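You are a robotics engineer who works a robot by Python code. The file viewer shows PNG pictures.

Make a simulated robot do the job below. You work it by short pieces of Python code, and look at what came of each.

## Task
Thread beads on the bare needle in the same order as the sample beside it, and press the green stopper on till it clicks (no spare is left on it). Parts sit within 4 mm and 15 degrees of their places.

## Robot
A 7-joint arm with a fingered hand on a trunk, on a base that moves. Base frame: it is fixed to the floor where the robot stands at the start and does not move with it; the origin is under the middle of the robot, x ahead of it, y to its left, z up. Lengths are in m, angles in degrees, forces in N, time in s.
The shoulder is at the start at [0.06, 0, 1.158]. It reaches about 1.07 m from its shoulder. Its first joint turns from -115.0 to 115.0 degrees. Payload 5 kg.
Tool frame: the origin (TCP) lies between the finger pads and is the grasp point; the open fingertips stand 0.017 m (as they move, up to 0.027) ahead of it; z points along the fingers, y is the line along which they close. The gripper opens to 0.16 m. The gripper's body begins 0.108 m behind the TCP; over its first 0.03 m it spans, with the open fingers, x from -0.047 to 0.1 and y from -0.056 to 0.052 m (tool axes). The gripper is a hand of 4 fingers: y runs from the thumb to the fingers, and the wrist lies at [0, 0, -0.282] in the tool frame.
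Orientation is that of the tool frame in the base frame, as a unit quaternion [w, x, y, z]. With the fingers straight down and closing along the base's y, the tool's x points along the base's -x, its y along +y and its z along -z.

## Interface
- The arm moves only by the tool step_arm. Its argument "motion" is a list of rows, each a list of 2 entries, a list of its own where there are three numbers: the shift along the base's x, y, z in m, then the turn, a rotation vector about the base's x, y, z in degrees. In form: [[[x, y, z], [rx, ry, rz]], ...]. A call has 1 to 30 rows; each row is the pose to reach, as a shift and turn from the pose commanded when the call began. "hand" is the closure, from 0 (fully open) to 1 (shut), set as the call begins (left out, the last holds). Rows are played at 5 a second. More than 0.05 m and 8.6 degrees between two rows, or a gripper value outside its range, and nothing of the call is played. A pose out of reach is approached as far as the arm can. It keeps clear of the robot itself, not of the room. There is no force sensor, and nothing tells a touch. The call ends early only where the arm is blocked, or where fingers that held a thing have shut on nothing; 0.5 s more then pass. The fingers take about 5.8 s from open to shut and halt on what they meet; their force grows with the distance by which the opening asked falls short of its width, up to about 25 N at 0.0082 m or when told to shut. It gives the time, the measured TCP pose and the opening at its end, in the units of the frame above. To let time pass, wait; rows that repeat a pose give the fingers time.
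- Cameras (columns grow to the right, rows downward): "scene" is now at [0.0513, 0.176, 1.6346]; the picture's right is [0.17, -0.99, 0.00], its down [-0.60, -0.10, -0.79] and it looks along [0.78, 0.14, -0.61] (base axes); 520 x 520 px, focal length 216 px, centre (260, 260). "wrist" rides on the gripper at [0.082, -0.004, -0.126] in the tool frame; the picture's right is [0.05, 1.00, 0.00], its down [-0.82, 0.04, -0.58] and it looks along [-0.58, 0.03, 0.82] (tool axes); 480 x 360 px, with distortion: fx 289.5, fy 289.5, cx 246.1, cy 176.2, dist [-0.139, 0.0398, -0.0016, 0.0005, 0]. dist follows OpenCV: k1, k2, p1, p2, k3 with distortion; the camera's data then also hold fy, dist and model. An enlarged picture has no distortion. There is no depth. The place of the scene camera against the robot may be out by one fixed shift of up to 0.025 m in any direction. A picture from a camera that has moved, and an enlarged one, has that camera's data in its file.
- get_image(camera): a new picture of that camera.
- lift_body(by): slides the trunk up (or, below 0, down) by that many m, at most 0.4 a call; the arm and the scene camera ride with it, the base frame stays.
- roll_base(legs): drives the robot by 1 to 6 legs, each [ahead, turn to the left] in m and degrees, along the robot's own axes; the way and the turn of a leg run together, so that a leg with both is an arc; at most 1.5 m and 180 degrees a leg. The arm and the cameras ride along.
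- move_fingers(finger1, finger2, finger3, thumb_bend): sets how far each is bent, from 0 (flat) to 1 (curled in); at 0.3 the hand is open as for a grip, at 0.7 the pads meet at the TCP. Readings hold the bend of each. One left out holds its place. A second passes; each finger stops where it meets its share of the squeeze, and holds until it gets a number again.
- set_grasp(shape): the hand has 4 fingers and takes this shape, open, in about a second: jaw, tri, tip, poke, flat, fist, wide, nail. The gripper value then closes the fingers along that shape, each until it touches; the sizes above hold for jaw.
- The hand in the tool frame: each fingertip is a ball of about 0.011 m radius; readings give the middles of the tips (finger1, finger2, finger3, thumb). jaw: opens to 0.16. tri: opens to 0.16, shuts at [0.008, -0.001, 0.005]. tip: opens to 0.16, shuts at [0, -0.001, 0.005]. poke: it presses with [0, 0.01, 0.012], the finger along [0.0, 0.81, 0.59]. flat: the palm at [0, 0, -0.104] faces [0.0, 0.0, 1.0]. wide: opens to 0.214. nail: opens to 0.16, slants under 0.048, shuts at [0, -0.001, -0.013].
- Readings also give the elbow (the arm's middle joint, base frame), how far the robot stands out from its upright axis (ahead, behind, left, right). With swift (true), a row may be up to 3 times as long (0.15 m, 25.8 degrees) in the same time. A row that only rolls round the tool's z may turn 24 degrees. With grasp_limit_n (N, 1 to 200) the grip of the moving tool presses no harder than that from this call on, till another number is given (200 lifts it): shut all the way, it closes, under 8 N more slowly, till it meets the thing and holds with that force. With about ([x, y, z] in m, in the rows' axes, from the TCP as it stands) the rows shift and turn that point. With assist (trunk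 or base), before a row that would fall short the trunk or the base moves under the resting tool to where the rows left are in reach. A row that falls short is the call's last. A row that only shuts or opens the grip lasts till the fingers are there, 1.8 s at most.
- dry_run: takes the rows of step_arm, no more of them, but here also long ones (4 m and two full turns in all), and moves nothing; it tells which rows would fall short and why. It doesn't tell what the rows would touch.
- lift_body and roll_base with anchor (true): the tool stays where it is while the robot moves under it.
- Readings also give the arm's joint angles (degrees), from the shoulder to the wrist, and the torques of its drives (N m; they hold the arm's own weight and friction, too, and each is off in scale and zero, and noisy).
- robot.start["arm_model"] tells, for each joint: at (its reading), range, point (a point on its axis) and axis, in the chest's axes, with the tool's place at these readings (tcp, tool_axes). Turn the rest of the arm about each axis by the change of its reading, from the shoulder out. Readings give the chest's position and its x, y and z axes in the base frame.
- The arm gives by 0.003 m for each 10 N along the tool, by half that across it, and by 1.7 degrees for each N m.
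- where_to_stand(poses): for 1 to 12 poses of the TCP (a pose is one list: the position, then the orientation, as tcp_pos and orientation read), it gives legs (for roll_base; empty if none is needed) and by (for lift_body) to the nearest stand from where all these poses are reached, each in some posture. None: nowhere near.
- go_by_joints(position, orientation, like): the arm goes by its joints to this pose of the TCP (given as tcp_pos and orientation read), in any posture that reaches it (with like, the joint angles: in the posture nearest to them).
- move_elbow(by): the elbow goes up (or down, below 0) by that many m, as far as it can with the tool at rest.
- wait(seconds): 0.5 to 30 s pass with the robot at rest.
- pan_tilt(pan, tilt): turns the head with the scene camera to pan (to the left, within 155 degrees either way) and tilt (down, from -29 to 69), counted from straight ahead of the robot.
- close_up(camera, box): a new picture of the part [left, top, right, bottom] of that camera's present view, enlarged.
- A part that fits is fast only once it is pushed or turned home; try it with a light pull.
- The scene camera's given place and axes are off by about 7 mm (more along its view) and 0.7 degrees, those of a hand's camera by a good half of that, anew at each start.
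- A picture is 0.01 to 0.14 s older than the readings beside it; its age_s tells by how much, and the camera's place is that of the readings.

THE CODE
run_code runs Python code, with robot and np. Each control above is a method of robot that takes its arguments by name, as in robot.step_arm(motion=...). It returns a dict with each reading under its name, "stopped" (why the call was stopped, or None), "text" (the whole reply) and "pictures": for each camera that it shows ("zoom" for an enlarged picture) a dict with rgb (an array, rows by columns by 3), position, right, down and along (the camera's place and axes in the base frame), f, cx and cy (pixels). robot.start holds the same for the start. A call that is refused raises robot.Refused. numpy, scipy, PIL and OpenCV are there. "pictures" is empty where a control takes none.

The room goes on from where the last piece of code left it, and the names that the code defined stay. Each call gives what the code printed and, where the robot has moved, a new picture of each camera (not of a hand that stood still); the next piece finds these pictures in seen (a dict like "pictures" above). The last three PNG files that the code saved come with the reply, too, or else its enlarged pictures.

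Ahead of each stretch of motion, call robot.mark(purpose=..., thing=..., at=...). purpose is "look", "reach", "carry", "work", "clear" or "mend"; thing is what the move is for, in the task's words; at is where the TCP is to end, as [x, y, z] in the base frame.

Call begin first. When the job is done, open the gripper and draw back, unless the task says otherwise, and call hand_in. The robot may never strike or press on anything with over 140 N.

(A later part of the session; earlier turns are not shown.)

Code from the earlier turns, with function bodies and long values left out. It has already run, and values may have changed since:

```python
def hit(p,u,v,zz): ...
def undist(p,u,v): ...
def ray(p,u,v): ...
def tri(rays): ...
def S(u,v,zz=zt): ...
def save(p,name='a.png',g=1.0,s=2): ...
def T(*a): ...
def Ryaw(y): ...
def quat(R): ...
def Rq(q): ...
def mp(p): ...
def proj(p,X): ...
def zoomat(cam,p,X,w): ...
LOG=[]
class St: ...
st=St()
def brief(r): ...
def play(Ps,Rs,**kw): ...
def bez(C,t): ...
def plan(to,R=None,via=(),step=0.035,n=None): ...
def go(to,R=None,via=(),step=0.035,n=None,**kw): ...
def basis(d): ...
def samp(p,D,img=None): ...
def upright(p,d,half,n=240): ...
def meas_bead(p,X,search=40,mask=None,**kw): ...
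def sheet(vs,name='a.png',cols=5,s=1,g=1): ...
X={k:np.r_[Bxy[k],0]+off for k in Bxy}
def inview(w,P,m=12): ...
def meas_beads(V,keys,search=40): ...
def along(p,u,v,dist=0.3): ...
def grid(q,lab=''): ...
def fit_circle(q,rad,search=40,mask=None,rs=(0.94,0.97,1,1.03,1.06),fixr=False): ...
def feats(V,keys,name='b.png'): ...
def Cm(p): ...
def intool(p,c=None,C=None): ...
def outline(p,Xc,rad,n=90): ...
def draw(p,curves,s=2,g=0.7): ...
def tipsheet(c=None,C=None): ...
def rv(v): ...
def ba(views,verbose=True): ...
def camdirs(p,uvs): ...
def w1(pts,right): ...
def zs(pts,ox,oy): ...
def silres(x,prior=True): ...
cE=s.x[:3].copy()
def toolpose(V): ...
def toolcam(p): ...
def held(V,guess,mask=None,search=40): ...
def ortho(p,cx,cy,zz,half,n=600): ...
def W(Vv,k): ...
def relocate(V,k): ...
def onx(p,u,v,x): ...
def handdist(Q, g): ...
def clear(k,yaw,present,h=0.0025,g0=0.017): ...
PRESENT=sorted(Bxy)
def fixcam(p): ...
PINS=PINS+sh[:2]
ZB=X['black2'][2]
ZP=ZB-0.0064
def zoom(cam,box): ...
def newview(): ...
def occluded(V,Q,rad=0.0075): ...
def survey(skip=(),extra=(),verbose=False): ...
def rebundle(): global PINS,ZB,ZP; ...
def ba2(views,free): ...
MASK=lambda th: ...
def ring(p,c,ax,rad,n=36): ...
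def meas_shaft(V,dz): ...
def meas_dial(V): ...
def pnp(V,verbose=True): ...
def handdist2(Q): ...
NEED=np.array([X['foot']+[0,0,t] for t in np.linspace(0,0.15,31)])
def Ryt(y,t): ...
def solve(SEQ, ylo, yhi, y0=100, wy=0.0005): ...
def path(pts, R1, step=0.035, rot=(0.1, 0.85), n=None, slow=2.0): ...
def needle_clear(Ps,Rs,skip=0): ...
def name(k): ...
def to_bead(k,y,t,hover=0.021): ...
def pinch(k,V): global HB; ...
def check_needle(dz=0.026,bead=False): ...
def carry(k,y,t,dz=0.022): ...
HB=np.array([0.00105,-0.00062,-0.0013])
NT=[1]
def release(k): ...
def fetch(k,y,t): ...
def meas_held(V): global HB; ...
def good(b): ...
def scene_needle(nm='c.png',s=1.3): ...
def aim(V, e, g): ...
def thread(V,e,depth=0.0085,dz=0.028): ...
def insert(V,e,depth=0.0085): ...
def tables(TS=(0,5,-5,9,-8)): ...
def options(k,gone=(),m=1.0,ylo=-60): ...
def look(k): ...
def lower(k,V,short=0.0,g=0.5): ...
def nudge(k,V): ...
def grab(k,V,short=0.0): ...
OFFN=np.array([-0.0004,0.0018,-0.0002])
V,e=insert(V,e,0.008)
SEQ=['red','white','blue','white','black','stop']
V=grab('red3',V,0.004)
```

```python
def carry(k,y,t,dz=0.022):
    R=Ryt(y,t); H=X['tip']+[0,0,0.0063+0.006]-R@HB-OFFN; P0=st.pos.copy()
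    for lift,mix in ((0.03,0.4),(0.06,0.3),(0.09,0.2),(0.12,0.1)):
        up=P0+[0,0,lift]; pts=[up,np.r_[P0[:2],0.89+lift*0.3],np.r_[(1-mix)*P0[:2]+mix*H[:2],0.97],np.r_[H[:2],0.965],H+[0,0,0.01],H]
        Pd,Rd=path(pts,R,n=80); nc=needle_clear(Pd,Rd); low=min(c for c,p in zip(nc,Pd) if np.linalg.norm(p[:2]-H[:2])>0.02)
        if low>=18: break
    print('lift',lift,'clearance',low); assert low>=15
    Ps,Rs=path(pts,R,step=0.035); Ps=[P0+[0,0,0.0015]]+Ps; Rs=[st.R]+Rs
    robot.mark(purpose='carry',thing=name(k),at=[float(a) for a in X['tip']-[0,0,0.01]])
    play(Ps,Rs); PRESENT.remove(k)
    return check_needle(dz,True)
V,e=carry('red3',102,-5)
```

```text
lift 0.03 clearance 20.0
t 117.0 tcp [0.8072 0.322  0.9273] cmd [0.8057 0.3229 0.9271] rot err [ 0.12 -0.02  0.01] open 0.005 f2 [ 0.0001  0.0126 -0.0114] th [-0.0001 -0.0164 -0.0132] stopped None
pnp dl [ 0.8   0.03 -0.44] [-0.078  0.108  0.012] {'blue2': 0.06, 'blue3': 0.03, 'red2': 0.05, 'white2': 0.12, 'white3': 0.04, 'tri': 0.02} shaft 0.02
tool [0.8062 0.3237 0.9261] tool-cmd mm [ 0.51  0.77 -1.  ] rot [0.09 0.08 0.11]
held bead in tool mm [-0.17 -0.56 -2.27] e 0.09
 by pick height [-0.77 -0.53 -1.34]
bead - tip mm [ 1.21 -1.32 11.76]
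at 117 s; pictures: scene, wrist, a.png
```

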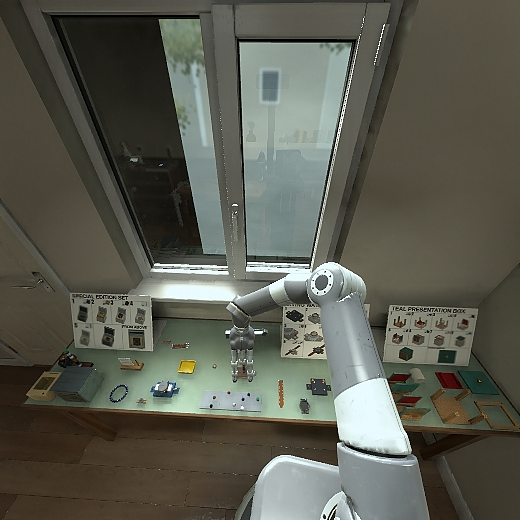

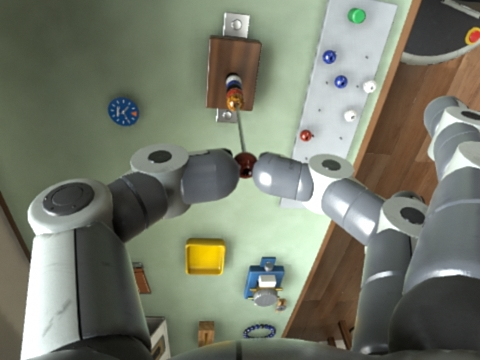

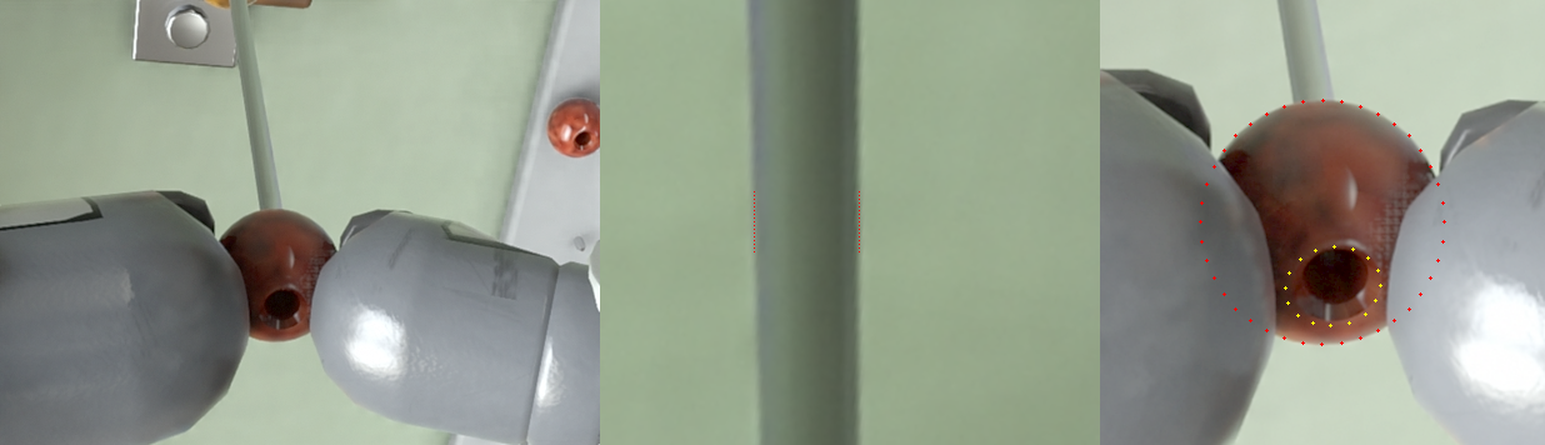

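```python
OFFI=np.array([-0.0007,0.0016,0])
V,e=thread(V,e)
CB,CP,CN=tables()
options('white3',m=2,ylo=0)
options('blue3',['white3'],m=1); options('blue2',['white3'],m=1)
```

```text
t 117.7 tcp [0.8056 0.3247 0.9232] cmd [0.805  0.3239 0.9226] rot err [ 0.03  0.06 -0.06] open 0.005 f2 [ 0.0001  0.0126 -0.0114] th [-0.0001 -0.0164 -0.0132] stopped None
pnp dl [-0.5   0.62 -0.47] [ 0.004 -0.002  0.038] {'blue2': 0.05, 'blue3': 0.02, 'red2': 0.09, 'white2': 0.11, 'white3': 0.08, 'tri': 0.02} shaft -0.00
tool [0.8049 0.326  0.9218] tool-cmd mm [-0.07  2.14 -0.76] rot [0.02 0.09 0.13]
bead - tip mm [-0.03  1.    7.54]
t 119.0 tcp [0.8048 0.3232 0.9075] cmd [0.8054 0.3232 0.9066] rot err [ 0.03  0.06 -0.06] open 0.0049 f2 [ 0.0001  0.0126 -0.0114] th [-0.0001 -0.0164 -0.0132] stopped None
[-0.8, -26.0, 10.2, -5.17, 0.02, -0.12, 0.06] [-0.39, -26.27, 10.02, -5.04, 0.15, 0.14, 0.11]
pnp dl [ 0.6   0.36 -0.34] [ 0.018  0.07  -0.026] {'blue2': 0.08, 'blue3': 0.11, 'red2': 0.01, 'white2': 0.13, 'white3': 0.04, 'tri': 0.04} shaft 0.00
tool [0.8053 0.325  0.9075] tool-cmd mm [-0.12  1.85  0.98] rot [0.04 0.01 0.08]
bead - tip mm [ 0.3   0.   -6.76]
white3 without () tilt 0 [(30.0, 2.8, 2.3, 6), (32.5, 7.4, 2.3, 6), (35.0, 7.7, 2.3, 6), (37.5, 7.6, 2.2, 6), (40.0, 7.7, 2.0, 6), (42.5, 7.9, 1.9, 6), (45.0, 8.4, 1.7, 8), (47.5, 7.7, 1.9, 10), (50.0, 6.0, 2.2, 13), (52.5, 4.4, 1.8, 17)]
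white3 without () tilt 5 [(47.5, 9.9, 2.7, 4), (50.0, 8.6, 2.3, 8), (52.5, 7.5, 1.9, 12)]
white3 without () tilt -5 [(52.5, 2.1, 1.8, 23)]
white3 without () tilt 9 [(50.0, 10.0, 2.4, 6), (52.5, 9.1, 2.0, 10), (55.0, 8.1, 1.6, 15)]
white3 without () tilt -8 [(0.0, 3.6, 4.1, 14), (2.5, 3.8, 4.5, 14), (5.0, 3.9, 3.7, 14), (7.5, 3.9, 2.5, 14)]
blue3 without ['white3'] tilt 0 [(77.5, 1.7, 1.4, 7), (80.0, 2.6, 1.1, 8), (82.5, 3.3, 0.9, 9), (85.0, 4.1, 0.6, 11)]
blue3 without ['white3'] tilt -5 [(75.0, 1.1, 2.1, 3), (77.5, 2.1, 1.8, 2), (80.0, 3.1, 1.6, 2)]
blue2 without ['white3'] tilt 0 [(165.0, 5.1, 0.8, 6)]
blue2 without ['white3'] tilt -5 [(-25.0, 12.0, 0.9, 8), (-22.5, 11.3, 1.3, 8), (-20.0, 8.1, 1.7, 8), (-17.5, 4.3, 2.1, 8)]
blue2 without ['white3'] tilt -8 [(-22.5, 11.2, 0.8, 14), (-20.0, 10.1, 1.2, 14), (-17.5, 6.8, 1.3, 14), (-15.0, 4.1, 1.5, 14), (-12.5, 2.0, 1.6, 14)]
at 119 s; pictures: scene, wrist, a.png
```

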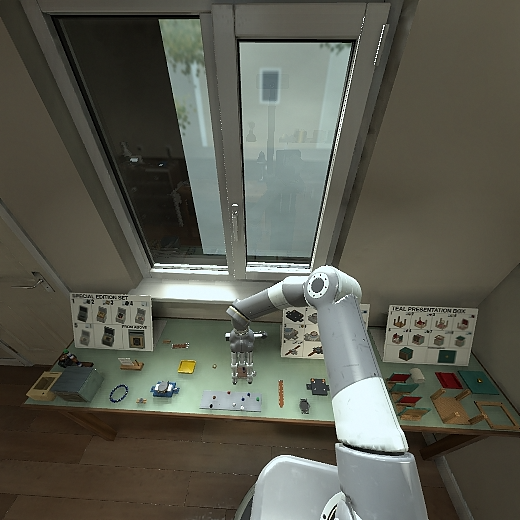

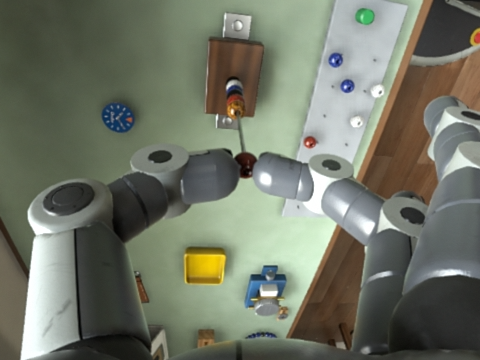

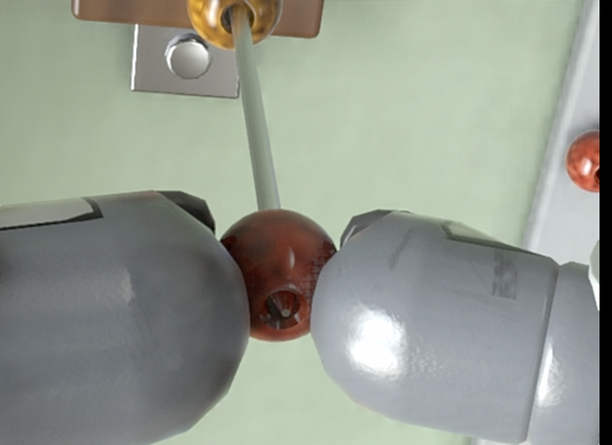

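```python
release('red3')
GB=np.array([-0.0002,-0.0006,-0.0017]); OFFD=np.array([0.0007,0.0009,0.0005])
V=to_bead('white3',48,0)
```

```text
t 120.3 tcp [0.8049 0.3234 0.9076] cmd [0.8054 0.3232 0.9066] rot err [ 0.03  0.06 -0.06] open 0.0152 f2 [-0.0006  0.018  -0.01  ] th [-0.0011 -0.0209 -0.014 ] stopped None
bead 7 height over the block mm 84.4 fit 0.67
needle clearance [ 8. 11. 16. 27. 31. 38. 54. 64. 79. 88. 84. 81. 80. 80.]
t 123.6 tcp [0.6567 0.3017 0.7836] cmd [0.6578 0.2993 0.7811] rot err [ 0.06  0.15 -0.46] open 0.0154 f2 [-0.0006  0.018  -0.01  ] th [-0.0011 -0.0209 -0.014 ] stopped None
pnp dl [-0.87  0.17  1.35] [ 0.035 -0.009  0.005] {'amber1': 0.01, 'red2': 0.04, 'white3': 0.03} shaft 0.00
tool [0.6574 0.3025 0.782 ] tool-cmd mm [-0.4   3.24  0.84] rot [ 0.05  0.06 -0.29]
bead in tool [ 0.7682 -2.5927 20.3329]
at 124 s; pictures: scene, wrist, c.png
```

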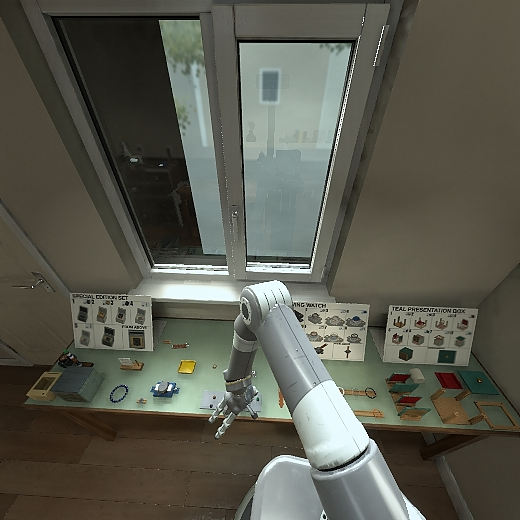

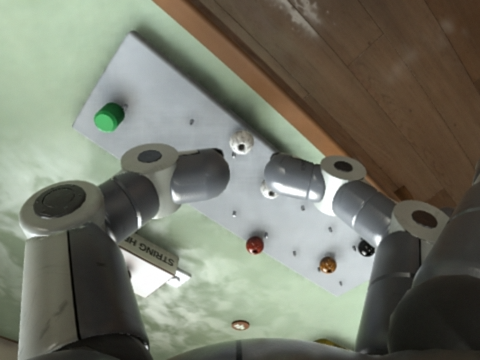

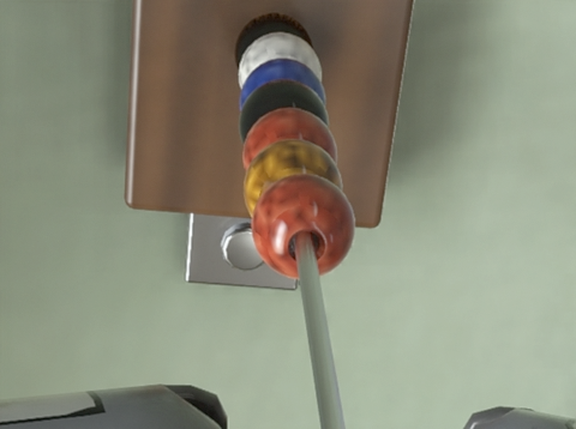

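```python
def meas_stop(V):
    w=V['w']; Q=X['stop']
    if 'stop' not in PRESENT or not inview(w,Q,20) or occluded(V,Q,0.005): return
    z=zoomat('wrist',w,Q,90); V['z']['stop']=z; half=0.005*2.2; im=ortho(z,Q[0],Q[1],Q[2],half,264)
    q={'rgb':np.clip((im/255.)/max(0.2,im[120:144,120:144,1].mean()/255.)*0.7*255,0,255)}
    x,E,e=fit_circle(q,59.5,30,rs=(0.98,1,1.02))
    if len(E)>40 and abs(x[2]-59.5)<2.5:
        P=Q+[-(x[1]/132-1)*half,-(x[0]/132-1)*half,0]; d=P-w['position']; V['obs']['stop']=d/np.linalg.norm(d)
    else: print('stopper not fitted',x,e,len(E))
def look(k):
    V=survey(extra=[k]); meas_stop(V); p_,R_=pnp(V); b=R_.T@(X[k]-p_); print('bead in tool',b*1000,st.r['joint torques'],LOG[-2][2]['joint torques'])
    V['z']['tips']=zoom('wrist',[190,120,310,210]); save(V['z']['tips'],'a.png',0.7,1.5)
    return V,b
def pinch(k,V):
    global HB
    p0,R0_=toolpose(V); b0=R0_.T@(X[k]-p0)
    play([st.pos],[st.R],hand=1.0,grasp_limit_n=5); print(st.r['joint torques'])
    V2=survey(skip=[k]); meas_stop(V2); p_,R_=pnp(V2); HB=R_.T@(X[k]-p_); print('bead in tool (as it stood)',HB*1000)
    HB=0.5*(HB+b0+[0.0002,0,0.0004]); HB[1]=-0.0007
    V2['z']['tips']=zoom('wrist',[190,120,310,210]); save(np.hstack([V['z']['tips']['rgb'],V2['z']['tips']['rgb']]),'a.png',0.7,1.5)
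    return V2
meas_stop(V); pnp(V)
V=grab('white3',V)
```

```text
pnp dl [-0.9   0.14  1.4 ] [ 0.033 -0.006 -0.003] {'amber1': 0.01, 'red2': 0.04, 'white3': 0.01, 'stop': 0.02} shaft 0.00
tool [0.6574 0.3025 0.782 ] tool-cmd mm [-0.43  3.21  0.88] rot [ 0.05  0.07 -0.29]
t 124.8 tcp [0.6601 0.2991 0.761 ] cmd [0.6581 0.2985 0.7592] rot err [ 0.06  0.15 -0.46] open 0.0154 f2 [-0.0006  0.018  -0.01  ] th [-0.0011 -0.0209 -0.014 ] stopped None
pnp dl [ 0.34 -0.81  0.7 ] [-0.002 -0.003  0.026] {'amber1': 0.05, 'red2': 0.01, 'white3': 0.07, 'stop': 0.04} shaft 0.00
tool [0.6587 0.2997 0.7607] tool-cmd mm [0.61 1.21 1.45] rot [ 0.01  0.03 -0.27]
bead in tool [-0.5021  0.3143 -0.9367] [-0.96, -23.24, 3.63, -1.32, 0.01, -0.2, 0.05] [-0.77, -24.01, 3.89, -1.63, 0.0, -0.22, 0.05]
t 126.1 tcp [0.6601 0.2992 0.7612] cmd [0.6581 0.2985 0.7592] rot err [-0.05  0.1  -0.46] open 0.0051 f2 [-0.0002  0.0128 -0.0109] th [-0.0003 -0.0175 -0.014 ] stopped None
[-0.42, -23.87, 4.0, -1.59, 0.08, -0.14, 0.07]
pnp dl [ 0.26 -0.79  0.69] [-0.01  -0.018  0.013] {'amber1': 0.04, 'red2': 0.05, 'stop': 0.0} shaft 0.00
tool [0.6586 0.2998 0.7609] tool-cmd mm [0.53 1.38 1.67] rot [-0.01 -0.02 -0.29]
bead in tool (as it stood) [-0.4253  0.1432 -0.722 ]
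at 126 s; pictures: scene, wrist, a.png
```

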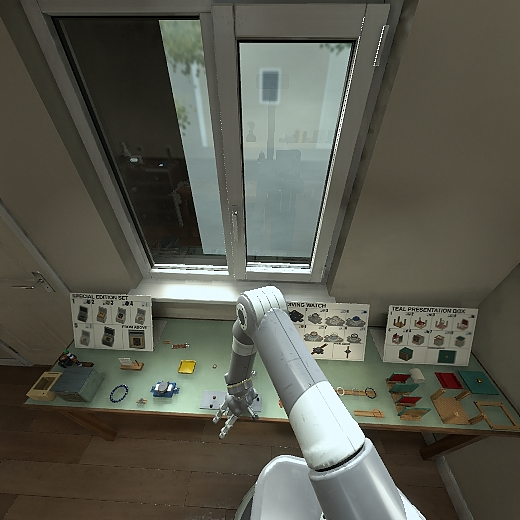

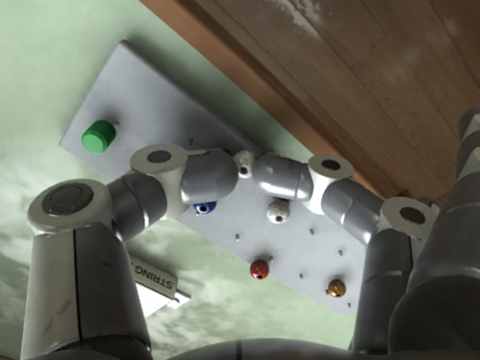

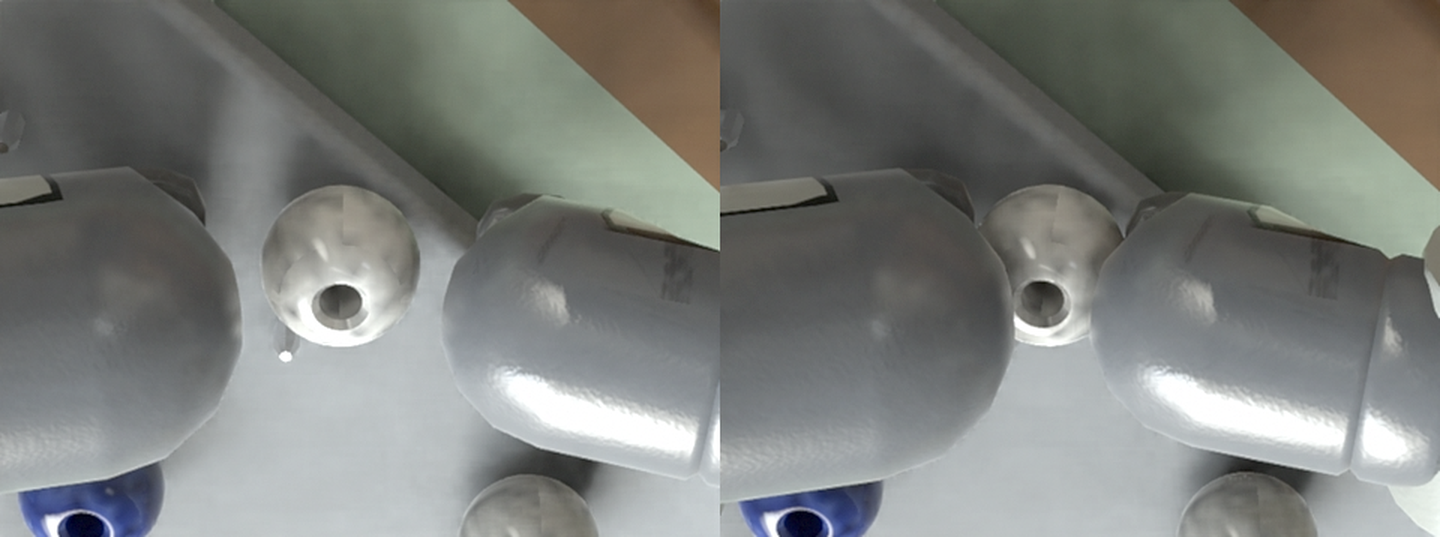

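```python
def check_needle(dz=0.026,bead=False):
    V=survey(); meas_dial(V); meas_stop(V); vis=meas_shaft(V,dz)[22:378] if dz else np.zeros((356,10,3),np.uint8); p_,R_=pnp(V); ims=[]
    if bead: ims=[meas_held(V)]
    e=p_+R_@HB-X['tip']; print('bead - tip mm',np.round(e*1000,2))
    V['z']['tips']=zoom('wrist',[190,110,310,200]); save(np.hstack([np.clip((V['z']['tips']['rgb'][:356]/255.)**.7*255,0,255),vis]+ims),'a.png',1,1.25)
    return V,e
V,e=carry('white3',98,0)
```

```text
lift 0.03 clearance 34.0
t 129.4 tcp [0.8054 0.3225 0.9301] cmd [0.8053 0.3235 0.9277] rot err [-0.16 -0.01 -0.3 ] open 0.0052 f2 [-0.0002  0.0128 -0.0109] th [-0.0003 -0.0175 -0.014 ] stopped None
pnp dl [-0.64 -0.09 -1.08] [-0.046  0.092  0.017] {'blue2': 0.05, 'blue3': 0.02, 'red2': 0.04, 'white2': 0.03, 'tri': 0.03} shaft 0.01
tool [0.8044 0.3246 0.9286] tool-cmd mm [-0.88  1.12  0.88] rot [-0.15  0.01 -0.24]
held bead in tool mm [-2.89 -0.65  3.41] e 0.23
 by pick height [-0.31 -0.73 -0.63]
bead - tip mm [-0.44 -0.73 13.38]
at 129 s; pictures: scene, wrist, a.png
```

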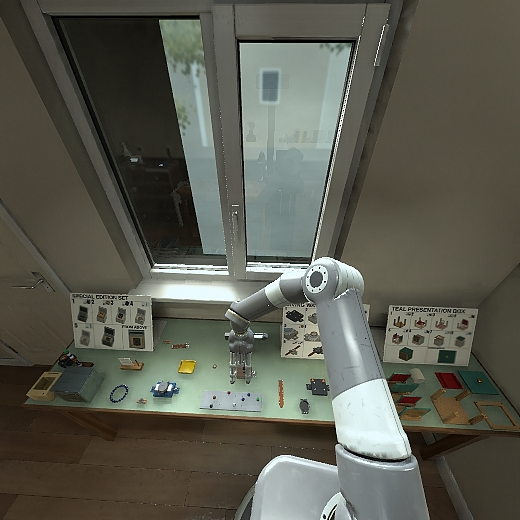

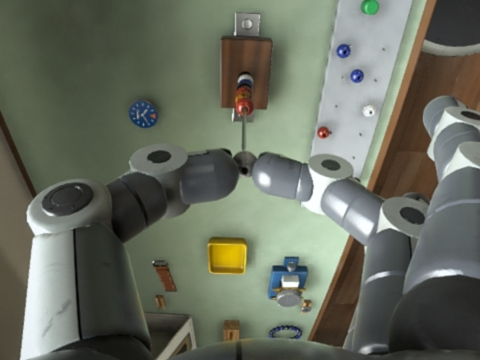

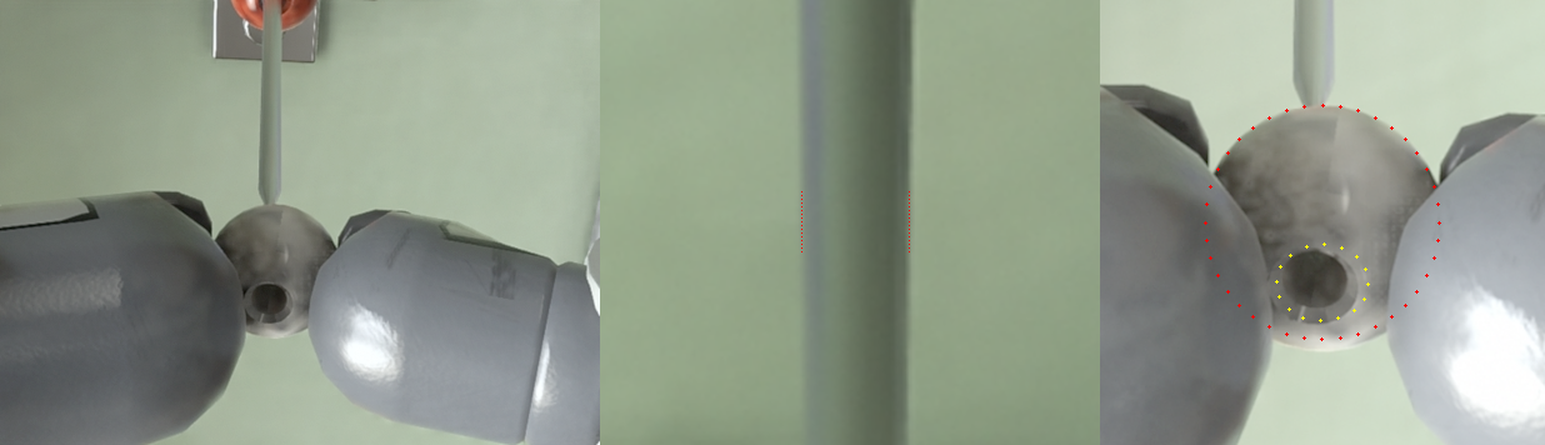

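```python
HB=np.array([-0.00064,-0.00073,-0.00063]); p_,R_=toolpose(V); e=p_+R_@HB-X['tip']
def relean(V,e,R):
    d=np.r_[aim(V,e,0.45)-st.pos[:2],0.0085-e[2]]+(st.R-R)@HB
    go(st.pos+d,R,n=3)
    return check_needle(0.028)
V,e=relean(V,e,Ryt(98,4))
if np.hypot(*e[:2])<0.0014: V,e=insert(V,e,0.009)
else: V,e=thread(V,e,0.009)
```

```text
t 130.3 tcp [0.8062 0.3239 0.9252] cmd [0.8057 0.3236 0.9228] rot err [ 0.06 -0.06 -0.37] open 0.0052 f2 [-0.0002  0.0128 -0.0109] th [-0.0003 -0.0175 -0.014 ] stopped None
pnp dl [ 0.04 -0.12 -0.01] [-0.038  0.216 -0.045] {'blue2': 0.05, 'blue3': 0.01, 'red2': 0.06, 'white2': 0.06, 'tri': 0.02} shaft 0.01
tool [0.8047 0.3248 0.9237] tool-cmd mm [-1.    1.19  0.84] rot [ 0.03 -0.06 -0.28]
bead - tip mm [-0.2  -0.15  8.47]
t 131.6 tcp [0.806  0.3241 0.9072] cmd [0.8058 0.3236 0.9053] rot err [ 0.06 -0.06 -0.37] open 0.0052 f2 [-0.0002  0.0128 -0.0109] th [-0.0003 -0.0175 -0.014 ] stopped None
[-0.71, -25.89, 8.71, -4.72, -0.17, -0.26, 0.14] [-0.42, -25.08, 8.8, -4.99, -0.05, 0.04, 0.09]
pnp dl [-0.58  0.18 -0.83] [-0.01   0.044  0.017] {'blue2': 0.07, 'blue3': 0.02, 'red2': 0.03, 'white2': 0.08, 'tri': 0.02} shaft 0.00
tool [0.8054 0.3255 0.9057] tool-cmd mm [-0.31  1.91  0.39] rot [-0.04 -0.01 -0.26]
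bead - tip mm [ 0.52  0.49 -9.45]
at 132 s; pictures: scene, wrist, a.png
```

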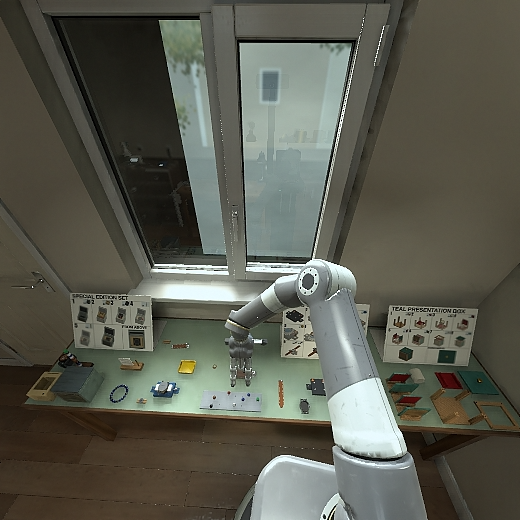

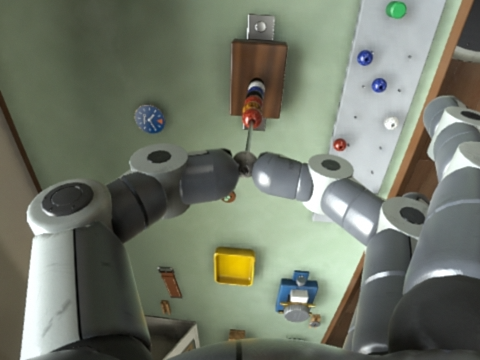

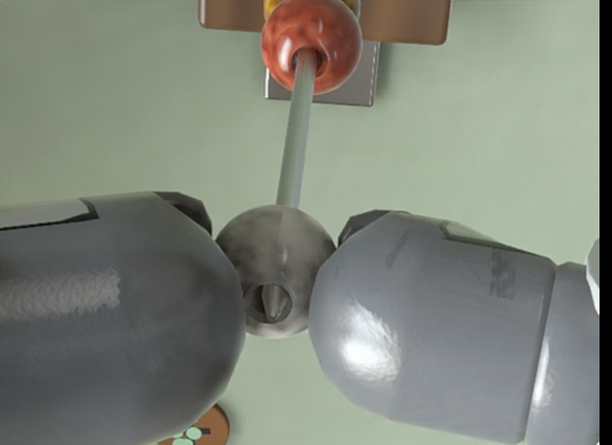

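```python
release('white3')
def clr(k,y,t,gb):
    R=Ryt(y,t); tcp=np.r_[X[k][:2],ZB]-R@gb; oth=[j for j in PRESENT if j not in (k,'stop')]
    O=(np.array([X[j] for j in oth])-tcp)@R; Pn=(np.c_[PINS,np.full(len(PINS),ZP+0.0034)]-tcp)@R
    return np.round([1000*min(handdist(O,g).min() for g in (0.007,0.012,0.0175))-7,1000*min((handdist(Pn,g)-0.0012).min() for g in np.linspace(0.007,0.0175,5)),1000*handdist2((NEED-tcp)@R).min()],1)
for y in (77.5,80,82.5):
    print(y,[clr('blue3',y,-4,np.array([x,-0.0006,-0.0013])) for x in (-0.001,0,0.001)])
GB=np.array([0.0001,-0.0006,-0.0014]); OFFP=np.array([0.0002,0.002,0.0])
V=to_bead('blue3',80,-4)
```

```text
t 133.1 tcp [0.806  0.3239 0.9074] cmd [0.8058 0.3236 0.9053] rot err [ 0.14 -0.13 -0.21] open 0.0154 f2 [-0.0005  0.0185 -0.0107] th [ 0.     -0.021  -0.0151] stopped None
bead 8 height over the block mm 96.1 fit 0.17
77.5 [array([ 2.8,  1.8, 21.8]), array([ 1.8,  1.8, 21.1]), array([ 0.8,  2. , 20.5])]
80 [array([ 3.8,  1.5, 21.5]), array([ 2.8,  1.5, 20.8]), array([ 1.9,  1.6, 20.2])]
82.5 [array([ 4.8,  1.2, 21.1]), array([ 3.9,  1.2, 20.5]), array([ 2.9,  1.3, 20. ])]
needle clearance [ 8. 13. 24. 32. 24. 30. 32. 35. 26. 23. 23.]
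t 135.8 tcp [0.7146 0.2833 0.7827] cmd [0.7146 0.2822 0.7813] rot err [ 0.05 -0.02 -0.16] open 0.0155 f2 [-0.0005  0.0185 -0.0107] th [ 0.     -0.021  -0.0151] stopped None
pnp dl [ 0.14 -0.42 -0.01] [-0.001  0.035  0.069] {'amber1': 0.05, 'black2': 0.09, 'blue3': 0.04, 'red2': 0.06} shaft 0.00
tool [0.7152 0.2845 0.7821] tool-cmd mm [0.57 2.25 0.84] rot [-0.03 -0.01 -0.07]
bead in tool [ 0.3996 -1.7958 20.4104]
at 136 s; pictures: scene, wrist, c.png
```

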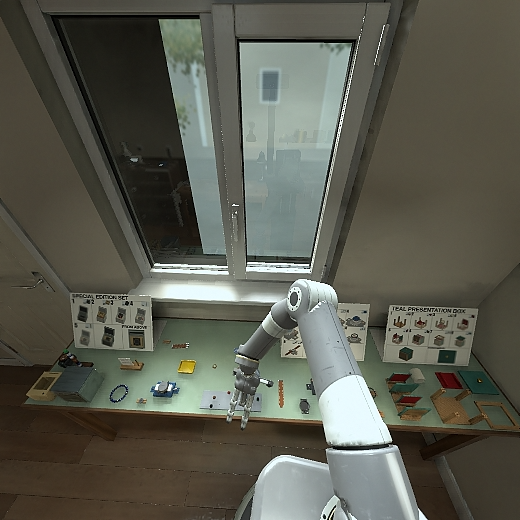

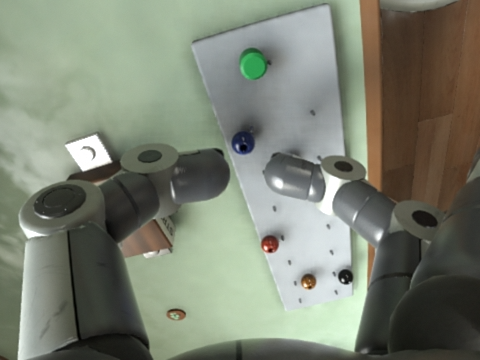

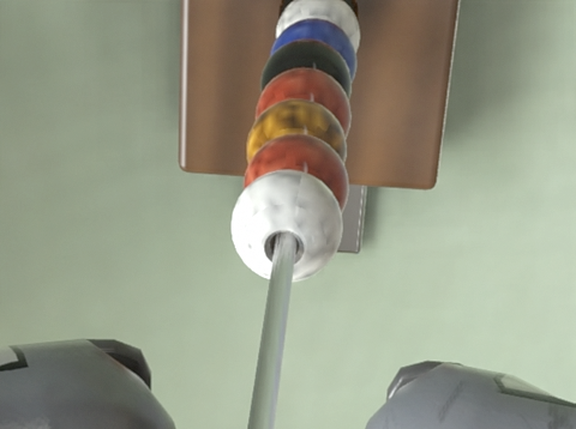

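```python
GB=np.array([-0.0004,-0.0006,-0.0014]); OFFD=np.array([0.0007,0.0011,0.0006])
meas_stop(V); pnp(V)
V=grab('blue3',V,0.004)
```

```text
pnp dl [ 0.14 -0.42 -0.01] [-0.001  0.035  0.07 ] {'amber1': 0.05, 'black2': 0.09, 'blue3': 0.04, 'red2': 0.06, 'stop': 0.0} shaft 0.00
tool [0.7152 0.2845 0.7821] tool-cmd mm [0.58 2.24 0.84] rot [-0.03 -0.01 -0.07]
t 136.8 tcp [0.7158 0.2818 0.7662] cmd [0.7141 0.2821 0.7636] rot err [ 0.05 -0.02 -0.16] open 0.0155 f2 [-0.0005  0.0185 -0.0107] th [ 0.     -0.021  -0.0151] stopped None
pnp dl [-0.38  0.27  0.52] [-0.015 -0.005  0.127] {'amber1': 0.06, 'blue3': 0.08, 'red2': 0.02, 'stop': 0.04} shaft 0.00
tool [0.714  0.2831 0.7642] tool-cmd mm [-0.13  1.05  0.62] rot [-0.   -0.   -0.07]
bead in tool [-1.1438 -1.5136  2.4469] [-0.3, -24.34, 7.74, -2.23, 0.2, 0.06, 0.02] [-0.48, -24.48, 6.84, -1.94, 0.08, -0.1, 0.08]
t 137.6 tcp [0.7146 0.2816 0.761 ] cmd [0.7146 0.2825 0.7597] rot err [ 0.05 -0.02 -0.16] open 0.0155 f2 [-0.0005  0.0185 -0.0107] th [ 0.     -0.021  -0.0151] stopped None
pnp dl [ 0.93  0.82 -0.7 ] [-0.008 -0.003  0.137] {'amber1': 0.06, 'blue3': 0.06, 'red2': 0.07, 'stop': 0.03} shaft 0.00
tool [0.7148 0.2837 0.7606] tool-cmd mm [0.19 1.22 0.91] rot [-0.07 -0.06 -0.08]
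bead in tool [-0.4017 -0.5332 -1.1058] [-0.51, -25.12, 7.25, -1.8, 0.11, -0.04, 0.16] [-0.3, -24.34, 7.74, -2.23, 0.2, 0.06, 0.02]
t 138.9 tcp [0.7146 0.2817 0.7613] cmd [0.7146 0.2825 0.7597] rot err [ 0.05 -0.02 -0.16] open 0.0055 f2 [ 0.0002  0.0114 -0.0122] th [ 0.0003 -0.0166 -0.0145] stopped None
[-0.14, -24.7, 7.61, -1.36, 0.2, 0.03, 0.08]
pnp dl [ 0.95  0.86 -0.56] [-0.009 -0.011  0.137] {'amber1': 0.04, 'red2': 0.01, 'stop': 0.05} shaft 0.00
tool [0.7148 0.2838 0.761 ] tool-cmd mm [0.18 1.3  1.37] rot [-0.06 -0.09 -0.08]
bead in tool (as it stood) [-0.3308 -0.5899 -0.6505]
at 139 s; pictures: scene, wrist, a.png
```

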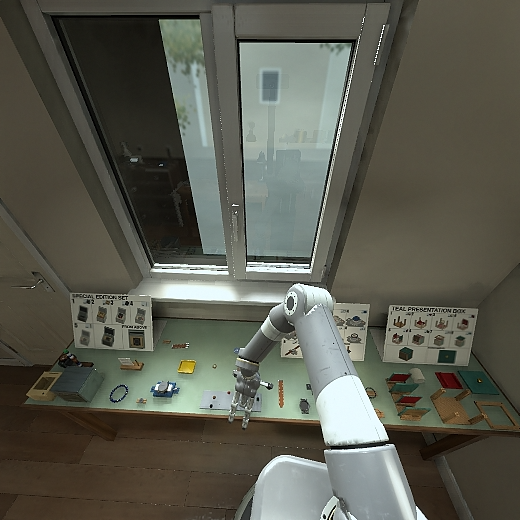

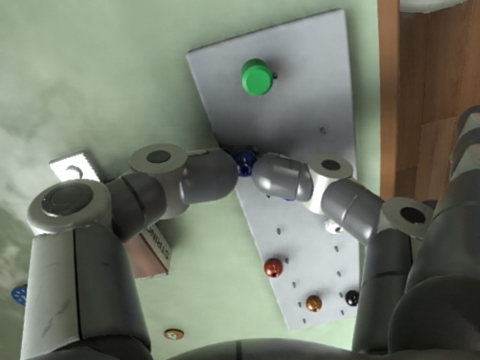

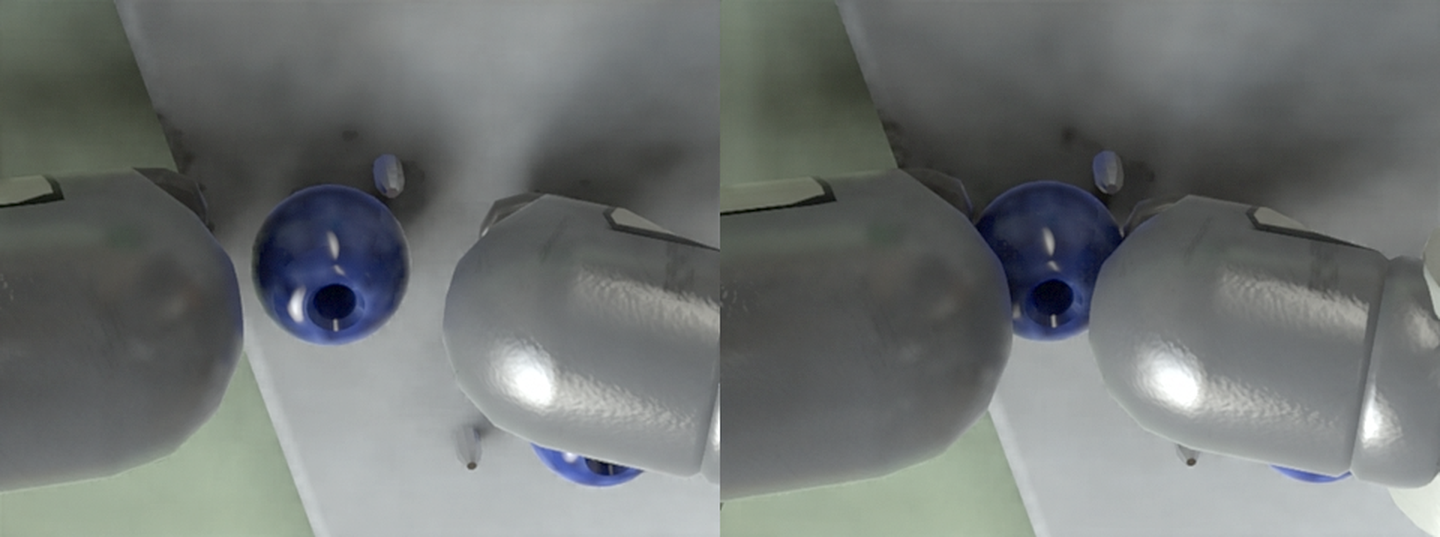

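```python
def needle_clear(Ps,Rs,skip=0):
    o=[]; rad=np.where(NEED[:,2]<X['foot'][2]+NT[0]*0.0126,0.007,0)
    for p,R in list(zip(Ps,Rs))[skip:]:
        Q=(NEED-p)@R; o.append(1000*min((handdist(Q,0.016)-rad).min(),(handdist2(Q)-rad).min()))
    return np.round(o)
V,e=carry('blue3',98,-4,0.018)
```

```text
lift 0.03 clearance 20.0
t 142.1 tcp [0.8059 0.3224 0.9273] cmd [0.8052 0.3235 0.9277] rot err [ 0.02  0.14 -0.21] open 0.0054 f2 [-0.0003  0.0129 -0.0107] th [ 0.0003 -0.0166 -0.0145] stopped None
pnp dl [-0.9  -0.19 -0.87] [-0.024  0.076  0.036] {'blue2': 0.07, 'red2': 0.02, 'white2': 0.07, 'tri': 0.02} shaft 0.00
tool [0.8044 0.3248 0.9262] tool-cmd mm [-0.77  1.28 -1.58] rot [-0.13  0.06 -0.18]
held bead in tool mm [ 0.66 -0.85 -2.02] e 0.09
 by pick height [-0.2  -0.82 -0.68]
bead - tip mm [-0.24 -0.57 10.91]
at 142 s; pictures: scene, wrist, a.png
```

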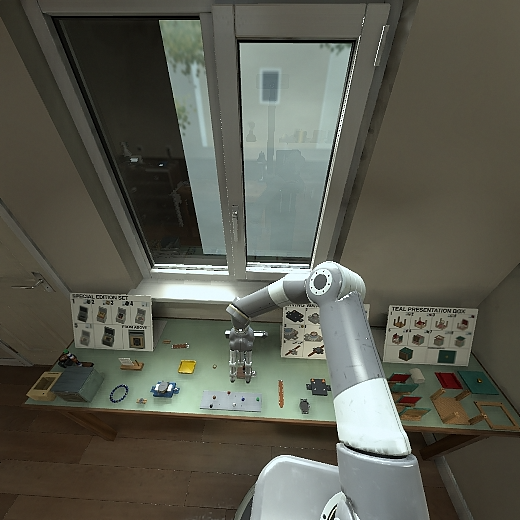

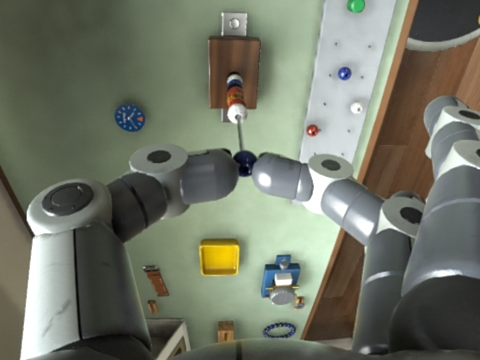

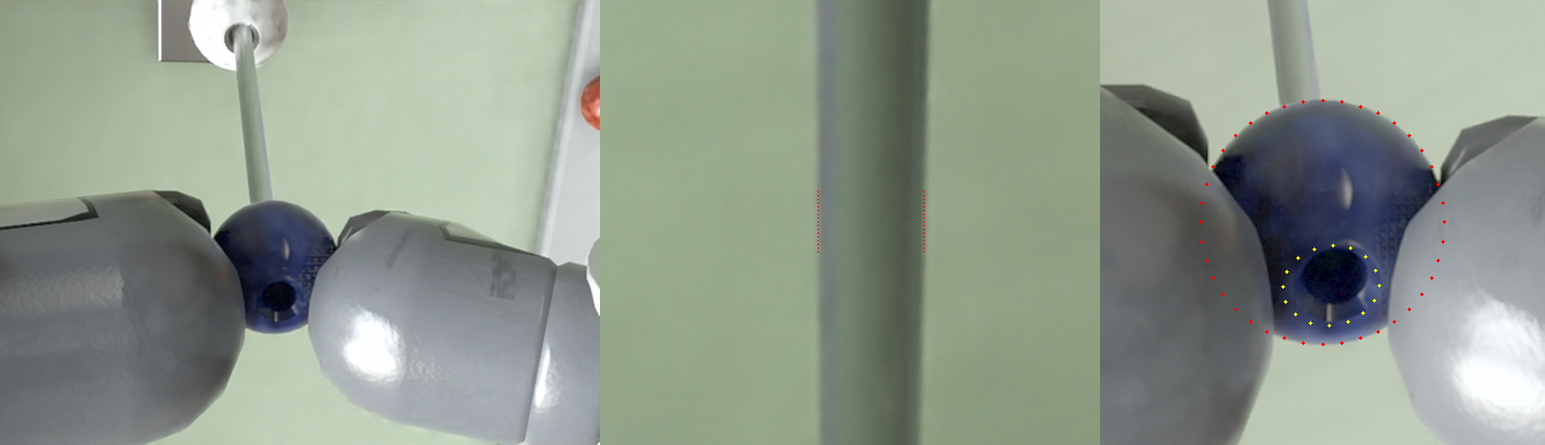

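```python
OFFI=np.array([-0.0006,0.0017,0])
V,e=insert(V,e,0.0095)
```

```text
t 143.6 tcp [0.8063 0.3243 0.9095] cmd [0.8054 0.3239 0.9073] rot err [ 0.02 -0.02 -0.37] open 0.0047 f2 [ 0.0004  0.0119 -0.0118] th [ 0.0003 -0.0167 -0.013 ] stopped None
[-0.47, -26.36, 9.79, -4.51, 0.08, 0.06, 0.08] [0.03, -25.89, 9.92, -4.64, 0.12, 0.05, 0.12]
pnp dl [-0.76  1.2  -0.11] [ 0.027  0.061 -0.021] {'blue2': 0.04, 'red2': 0.02, 'white2': 0.05, 'tri': 0.02} shaft 0.00
tool [0.8046 0.3259 0.9076] tool-cmd mm [-0.8   2.02  0.32] rot [-0.09  0.01 -0.22]
bead - tip mm [-0.12  0.51 -7.6 ]
at 144 s; pictures: scene, wrist, a.png
```

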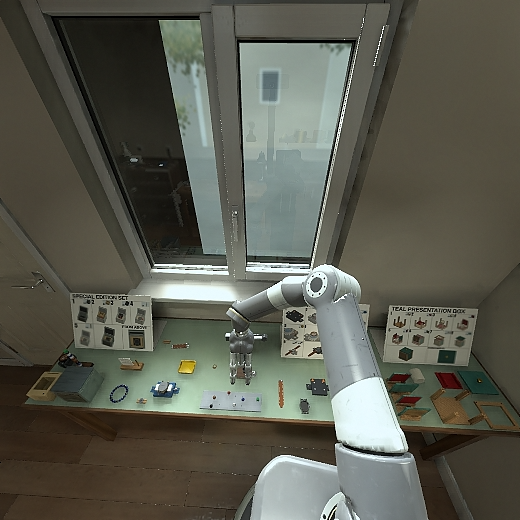

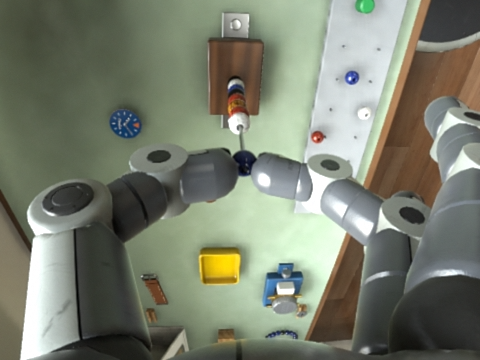

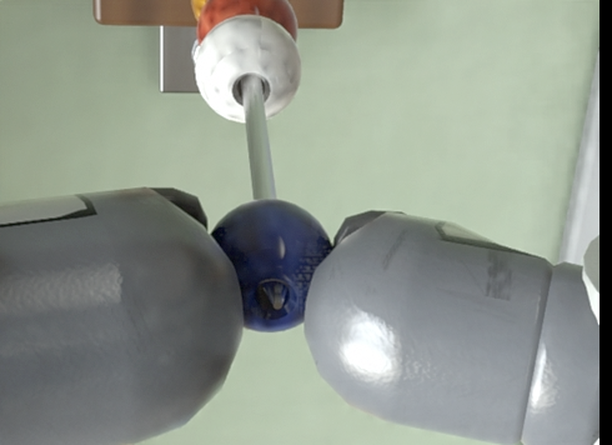

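```python
release('blue3')
GB=np.array([-0.0002,-0.0006,-0.0019]); print(clr('white2',99,0,GB))
V=to_bead('white2',99,0); meas_stop(V); pnp(V); V=grab('white2',V)
```

```text
t 145.0 tcp [0.8064 0.3244 0.9094] cmd [0.8054 0.3239 0.9073] rot err [ 0.02 -0.02 -0.37] open 0.015 f2 [-0.0004  0.0182 -0.0111] th [ 0.0003 -0.0213 -0.0142] stopped None
bead 9 height over the block mm 105.1 fit 0.15
[ 9.1  3.9 55. ]
needle clearance [ 9. 12. 21. 32. 32. 42. 41. 47. 47. 48. 48. 48.]
t 147.8 tcp [0.6664 0.3336 0.7804] cmd [0.6646 0.3347 0.7807] rot err [ 0.09 -0.07 -0.08] open 0.0151 f2 [-0.0004  0.0182 -0.0111] th [ 0.0003 -0.0213 -0.0142] stopped None
pnp dl [-0.22  0.    0.32] [-0.     0.021  0.001] {'amber1': 0.07, 'black2': 0.06, 'blue2': 0.04, 'white2': 0.04} shaft 0.00
tool [0.665  0.335  0.7809] tool-cmd mm [0.39 0.28 0.14] rot [-0.08 -0.06 -0.01]
bead in tool [-1.9645 -0.6625 19.241 ]
pnp dl [-0.22  0.    0.32] [-0.     0.021  0.001] {'amber1': 0.07, 'black2': 0.06, 'blue2': 0.04, 'white2': 0.04} shaft 0.00
tool [0.665  0.335  0.7809] tool-cmd mm [0.39 0.28 0.14] rot [-0.08 -0.06 -0.01]
t 149.0 tcp [0.6664 0.3356 0.7602] cmd [0.6642 0.336  0.7594] rot err [-0.    0.   -0.08] open 0.0151 f2 [-0.0004  0.0182 -0.0111] th [ 0.0003 -0.0213 -0.0142] stopped None
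pnp dl [ 0.01 -0.3   0.1 ] [-0.025  0.02   0.036] {'amber1': 0.09, 'black2': 0.06, 'blue2': 0.1, 'white2': 0.07} shaft 0.00
tool [0.6657 0.3367 0.7596] tool-cmd mm [1.5  0.71 0.27] rot [-0.1  -0.05  0.01]
bead in tool [-0.3246  0.3469 -1.9981] [-1.02, -24.51, 6.8, -1.99, -0.02, -0.06, 0.09] [-0.61, -24.42, 6.83, -1.44, -0.04, -0.04, 0.04]
t 150.1 tcp [0.6661 0.3356 0.7605] cmd [0.6642 0.336  0.7594] rot err [ 0.09 -0.07 -0.08] open 0.0072 f2 [ 0.0003  0.0131 -0.0124] th [-0.0007 -0.0165 -0.0137] stopped None
[-0.44, -24.21, 6.82, -2.36, 0.08, 0.07, 0.06]
pnp dl [-0.06 -0.4   0.01] [-0.004  0.022  0.014] {'amber1': 0.07, 'black2': 0.06, 'blue2': 0.02} shaft 0.00
tool [0.6654 0.3367 0.7598] tool-cmd mm [1.21 0.69 0.43] rot [-0.07 -0.08  0.01]
bead in tool (as it stood) [-0.3018  0.0522 -1.8466]
at 150 s; pictures: scene, wrist, c.png, a.png
```

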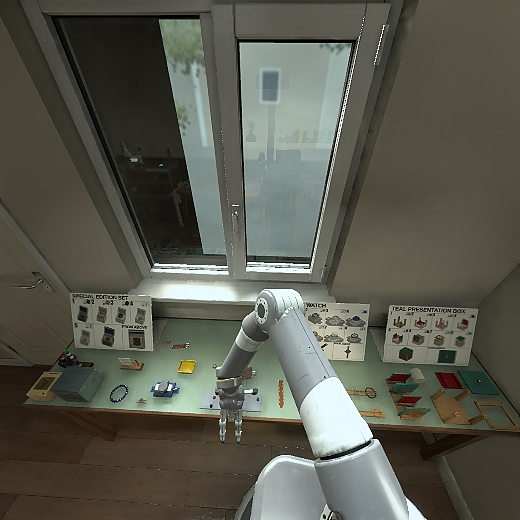

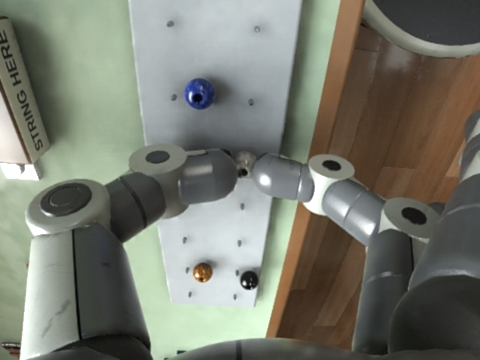

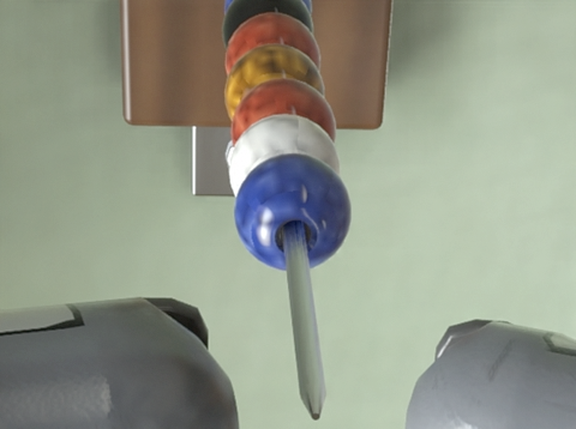

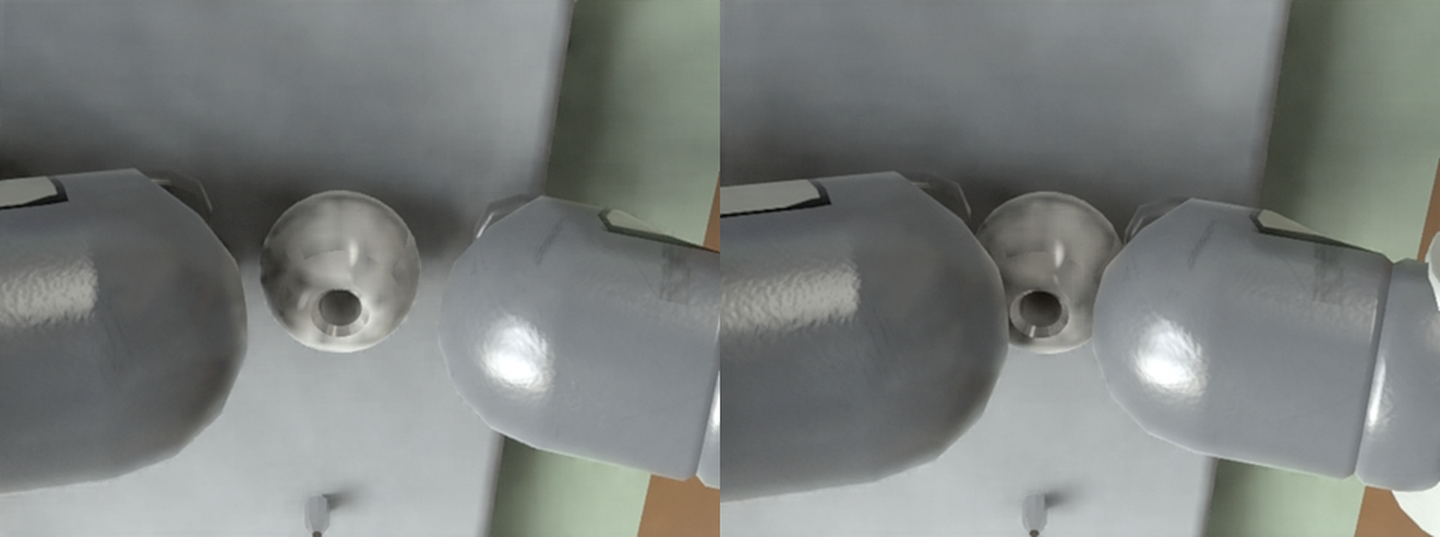

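```python
def meas_held(V):
    global HB
    R_=toolpose(V)[1]; wt=toolcam(V['w']); z=zoomat('wrist',wt,HB,72); V['z']['held']=z; zt=toolcam(z)
    d0=HB-cE; q=upright(zt,d0,0.0069/np.linalg.norm(d0)*2.2,264)
    x,E,e=fit_circle(q,60,15,MASK,rs=(1,),fixr=True); d=ray(q,x[0],x[1])[1]
    HB=cE+d*(HB[2]-cE[2])/d[2]; print(' held bead',np.round(HB*1000,2),round(e,2))
    q=upright(zt,HB-cE,0.085,356); up=R_.T@[0,0,1.]
    return draw(q,[outline(q,HB,0.0069,40),ring(q,HB+up*0.0064,up,0.0026,16)],1,0.55)
V,e=carry('white2',118,7,0.012)
```

```text
lift 0.03 clearance 34.0
t 153.4 tcp [0.8063 0.3237 0.9263] cmd [0.8056 0.3235 0.9266] rot err [-0.04 -0.02 -0.54] open 0.0068 f2 [ 0.0003  0.0131 -0.0124] th [-0.0007 -0.0165 -0.0137] stopped None
pnp dl [-0.95  1.   -0.62] [0.    0.097 0.088] {'blue2': 0.04, 'tri': 0.04, 'stop': 0.02} shaft 0.01
tool [0.8056 0.3253 0.9255] tool-cmd mm [-0.01  1.76 -1.05] rot [-0.06  0.15 -0.28]
 held bead [-0.48 -0.72 -1.72] 0.22
bead - tip mm [ 0.29  0.21 11.45]
at 153 s; pictures: scene, wrist, a.png
```

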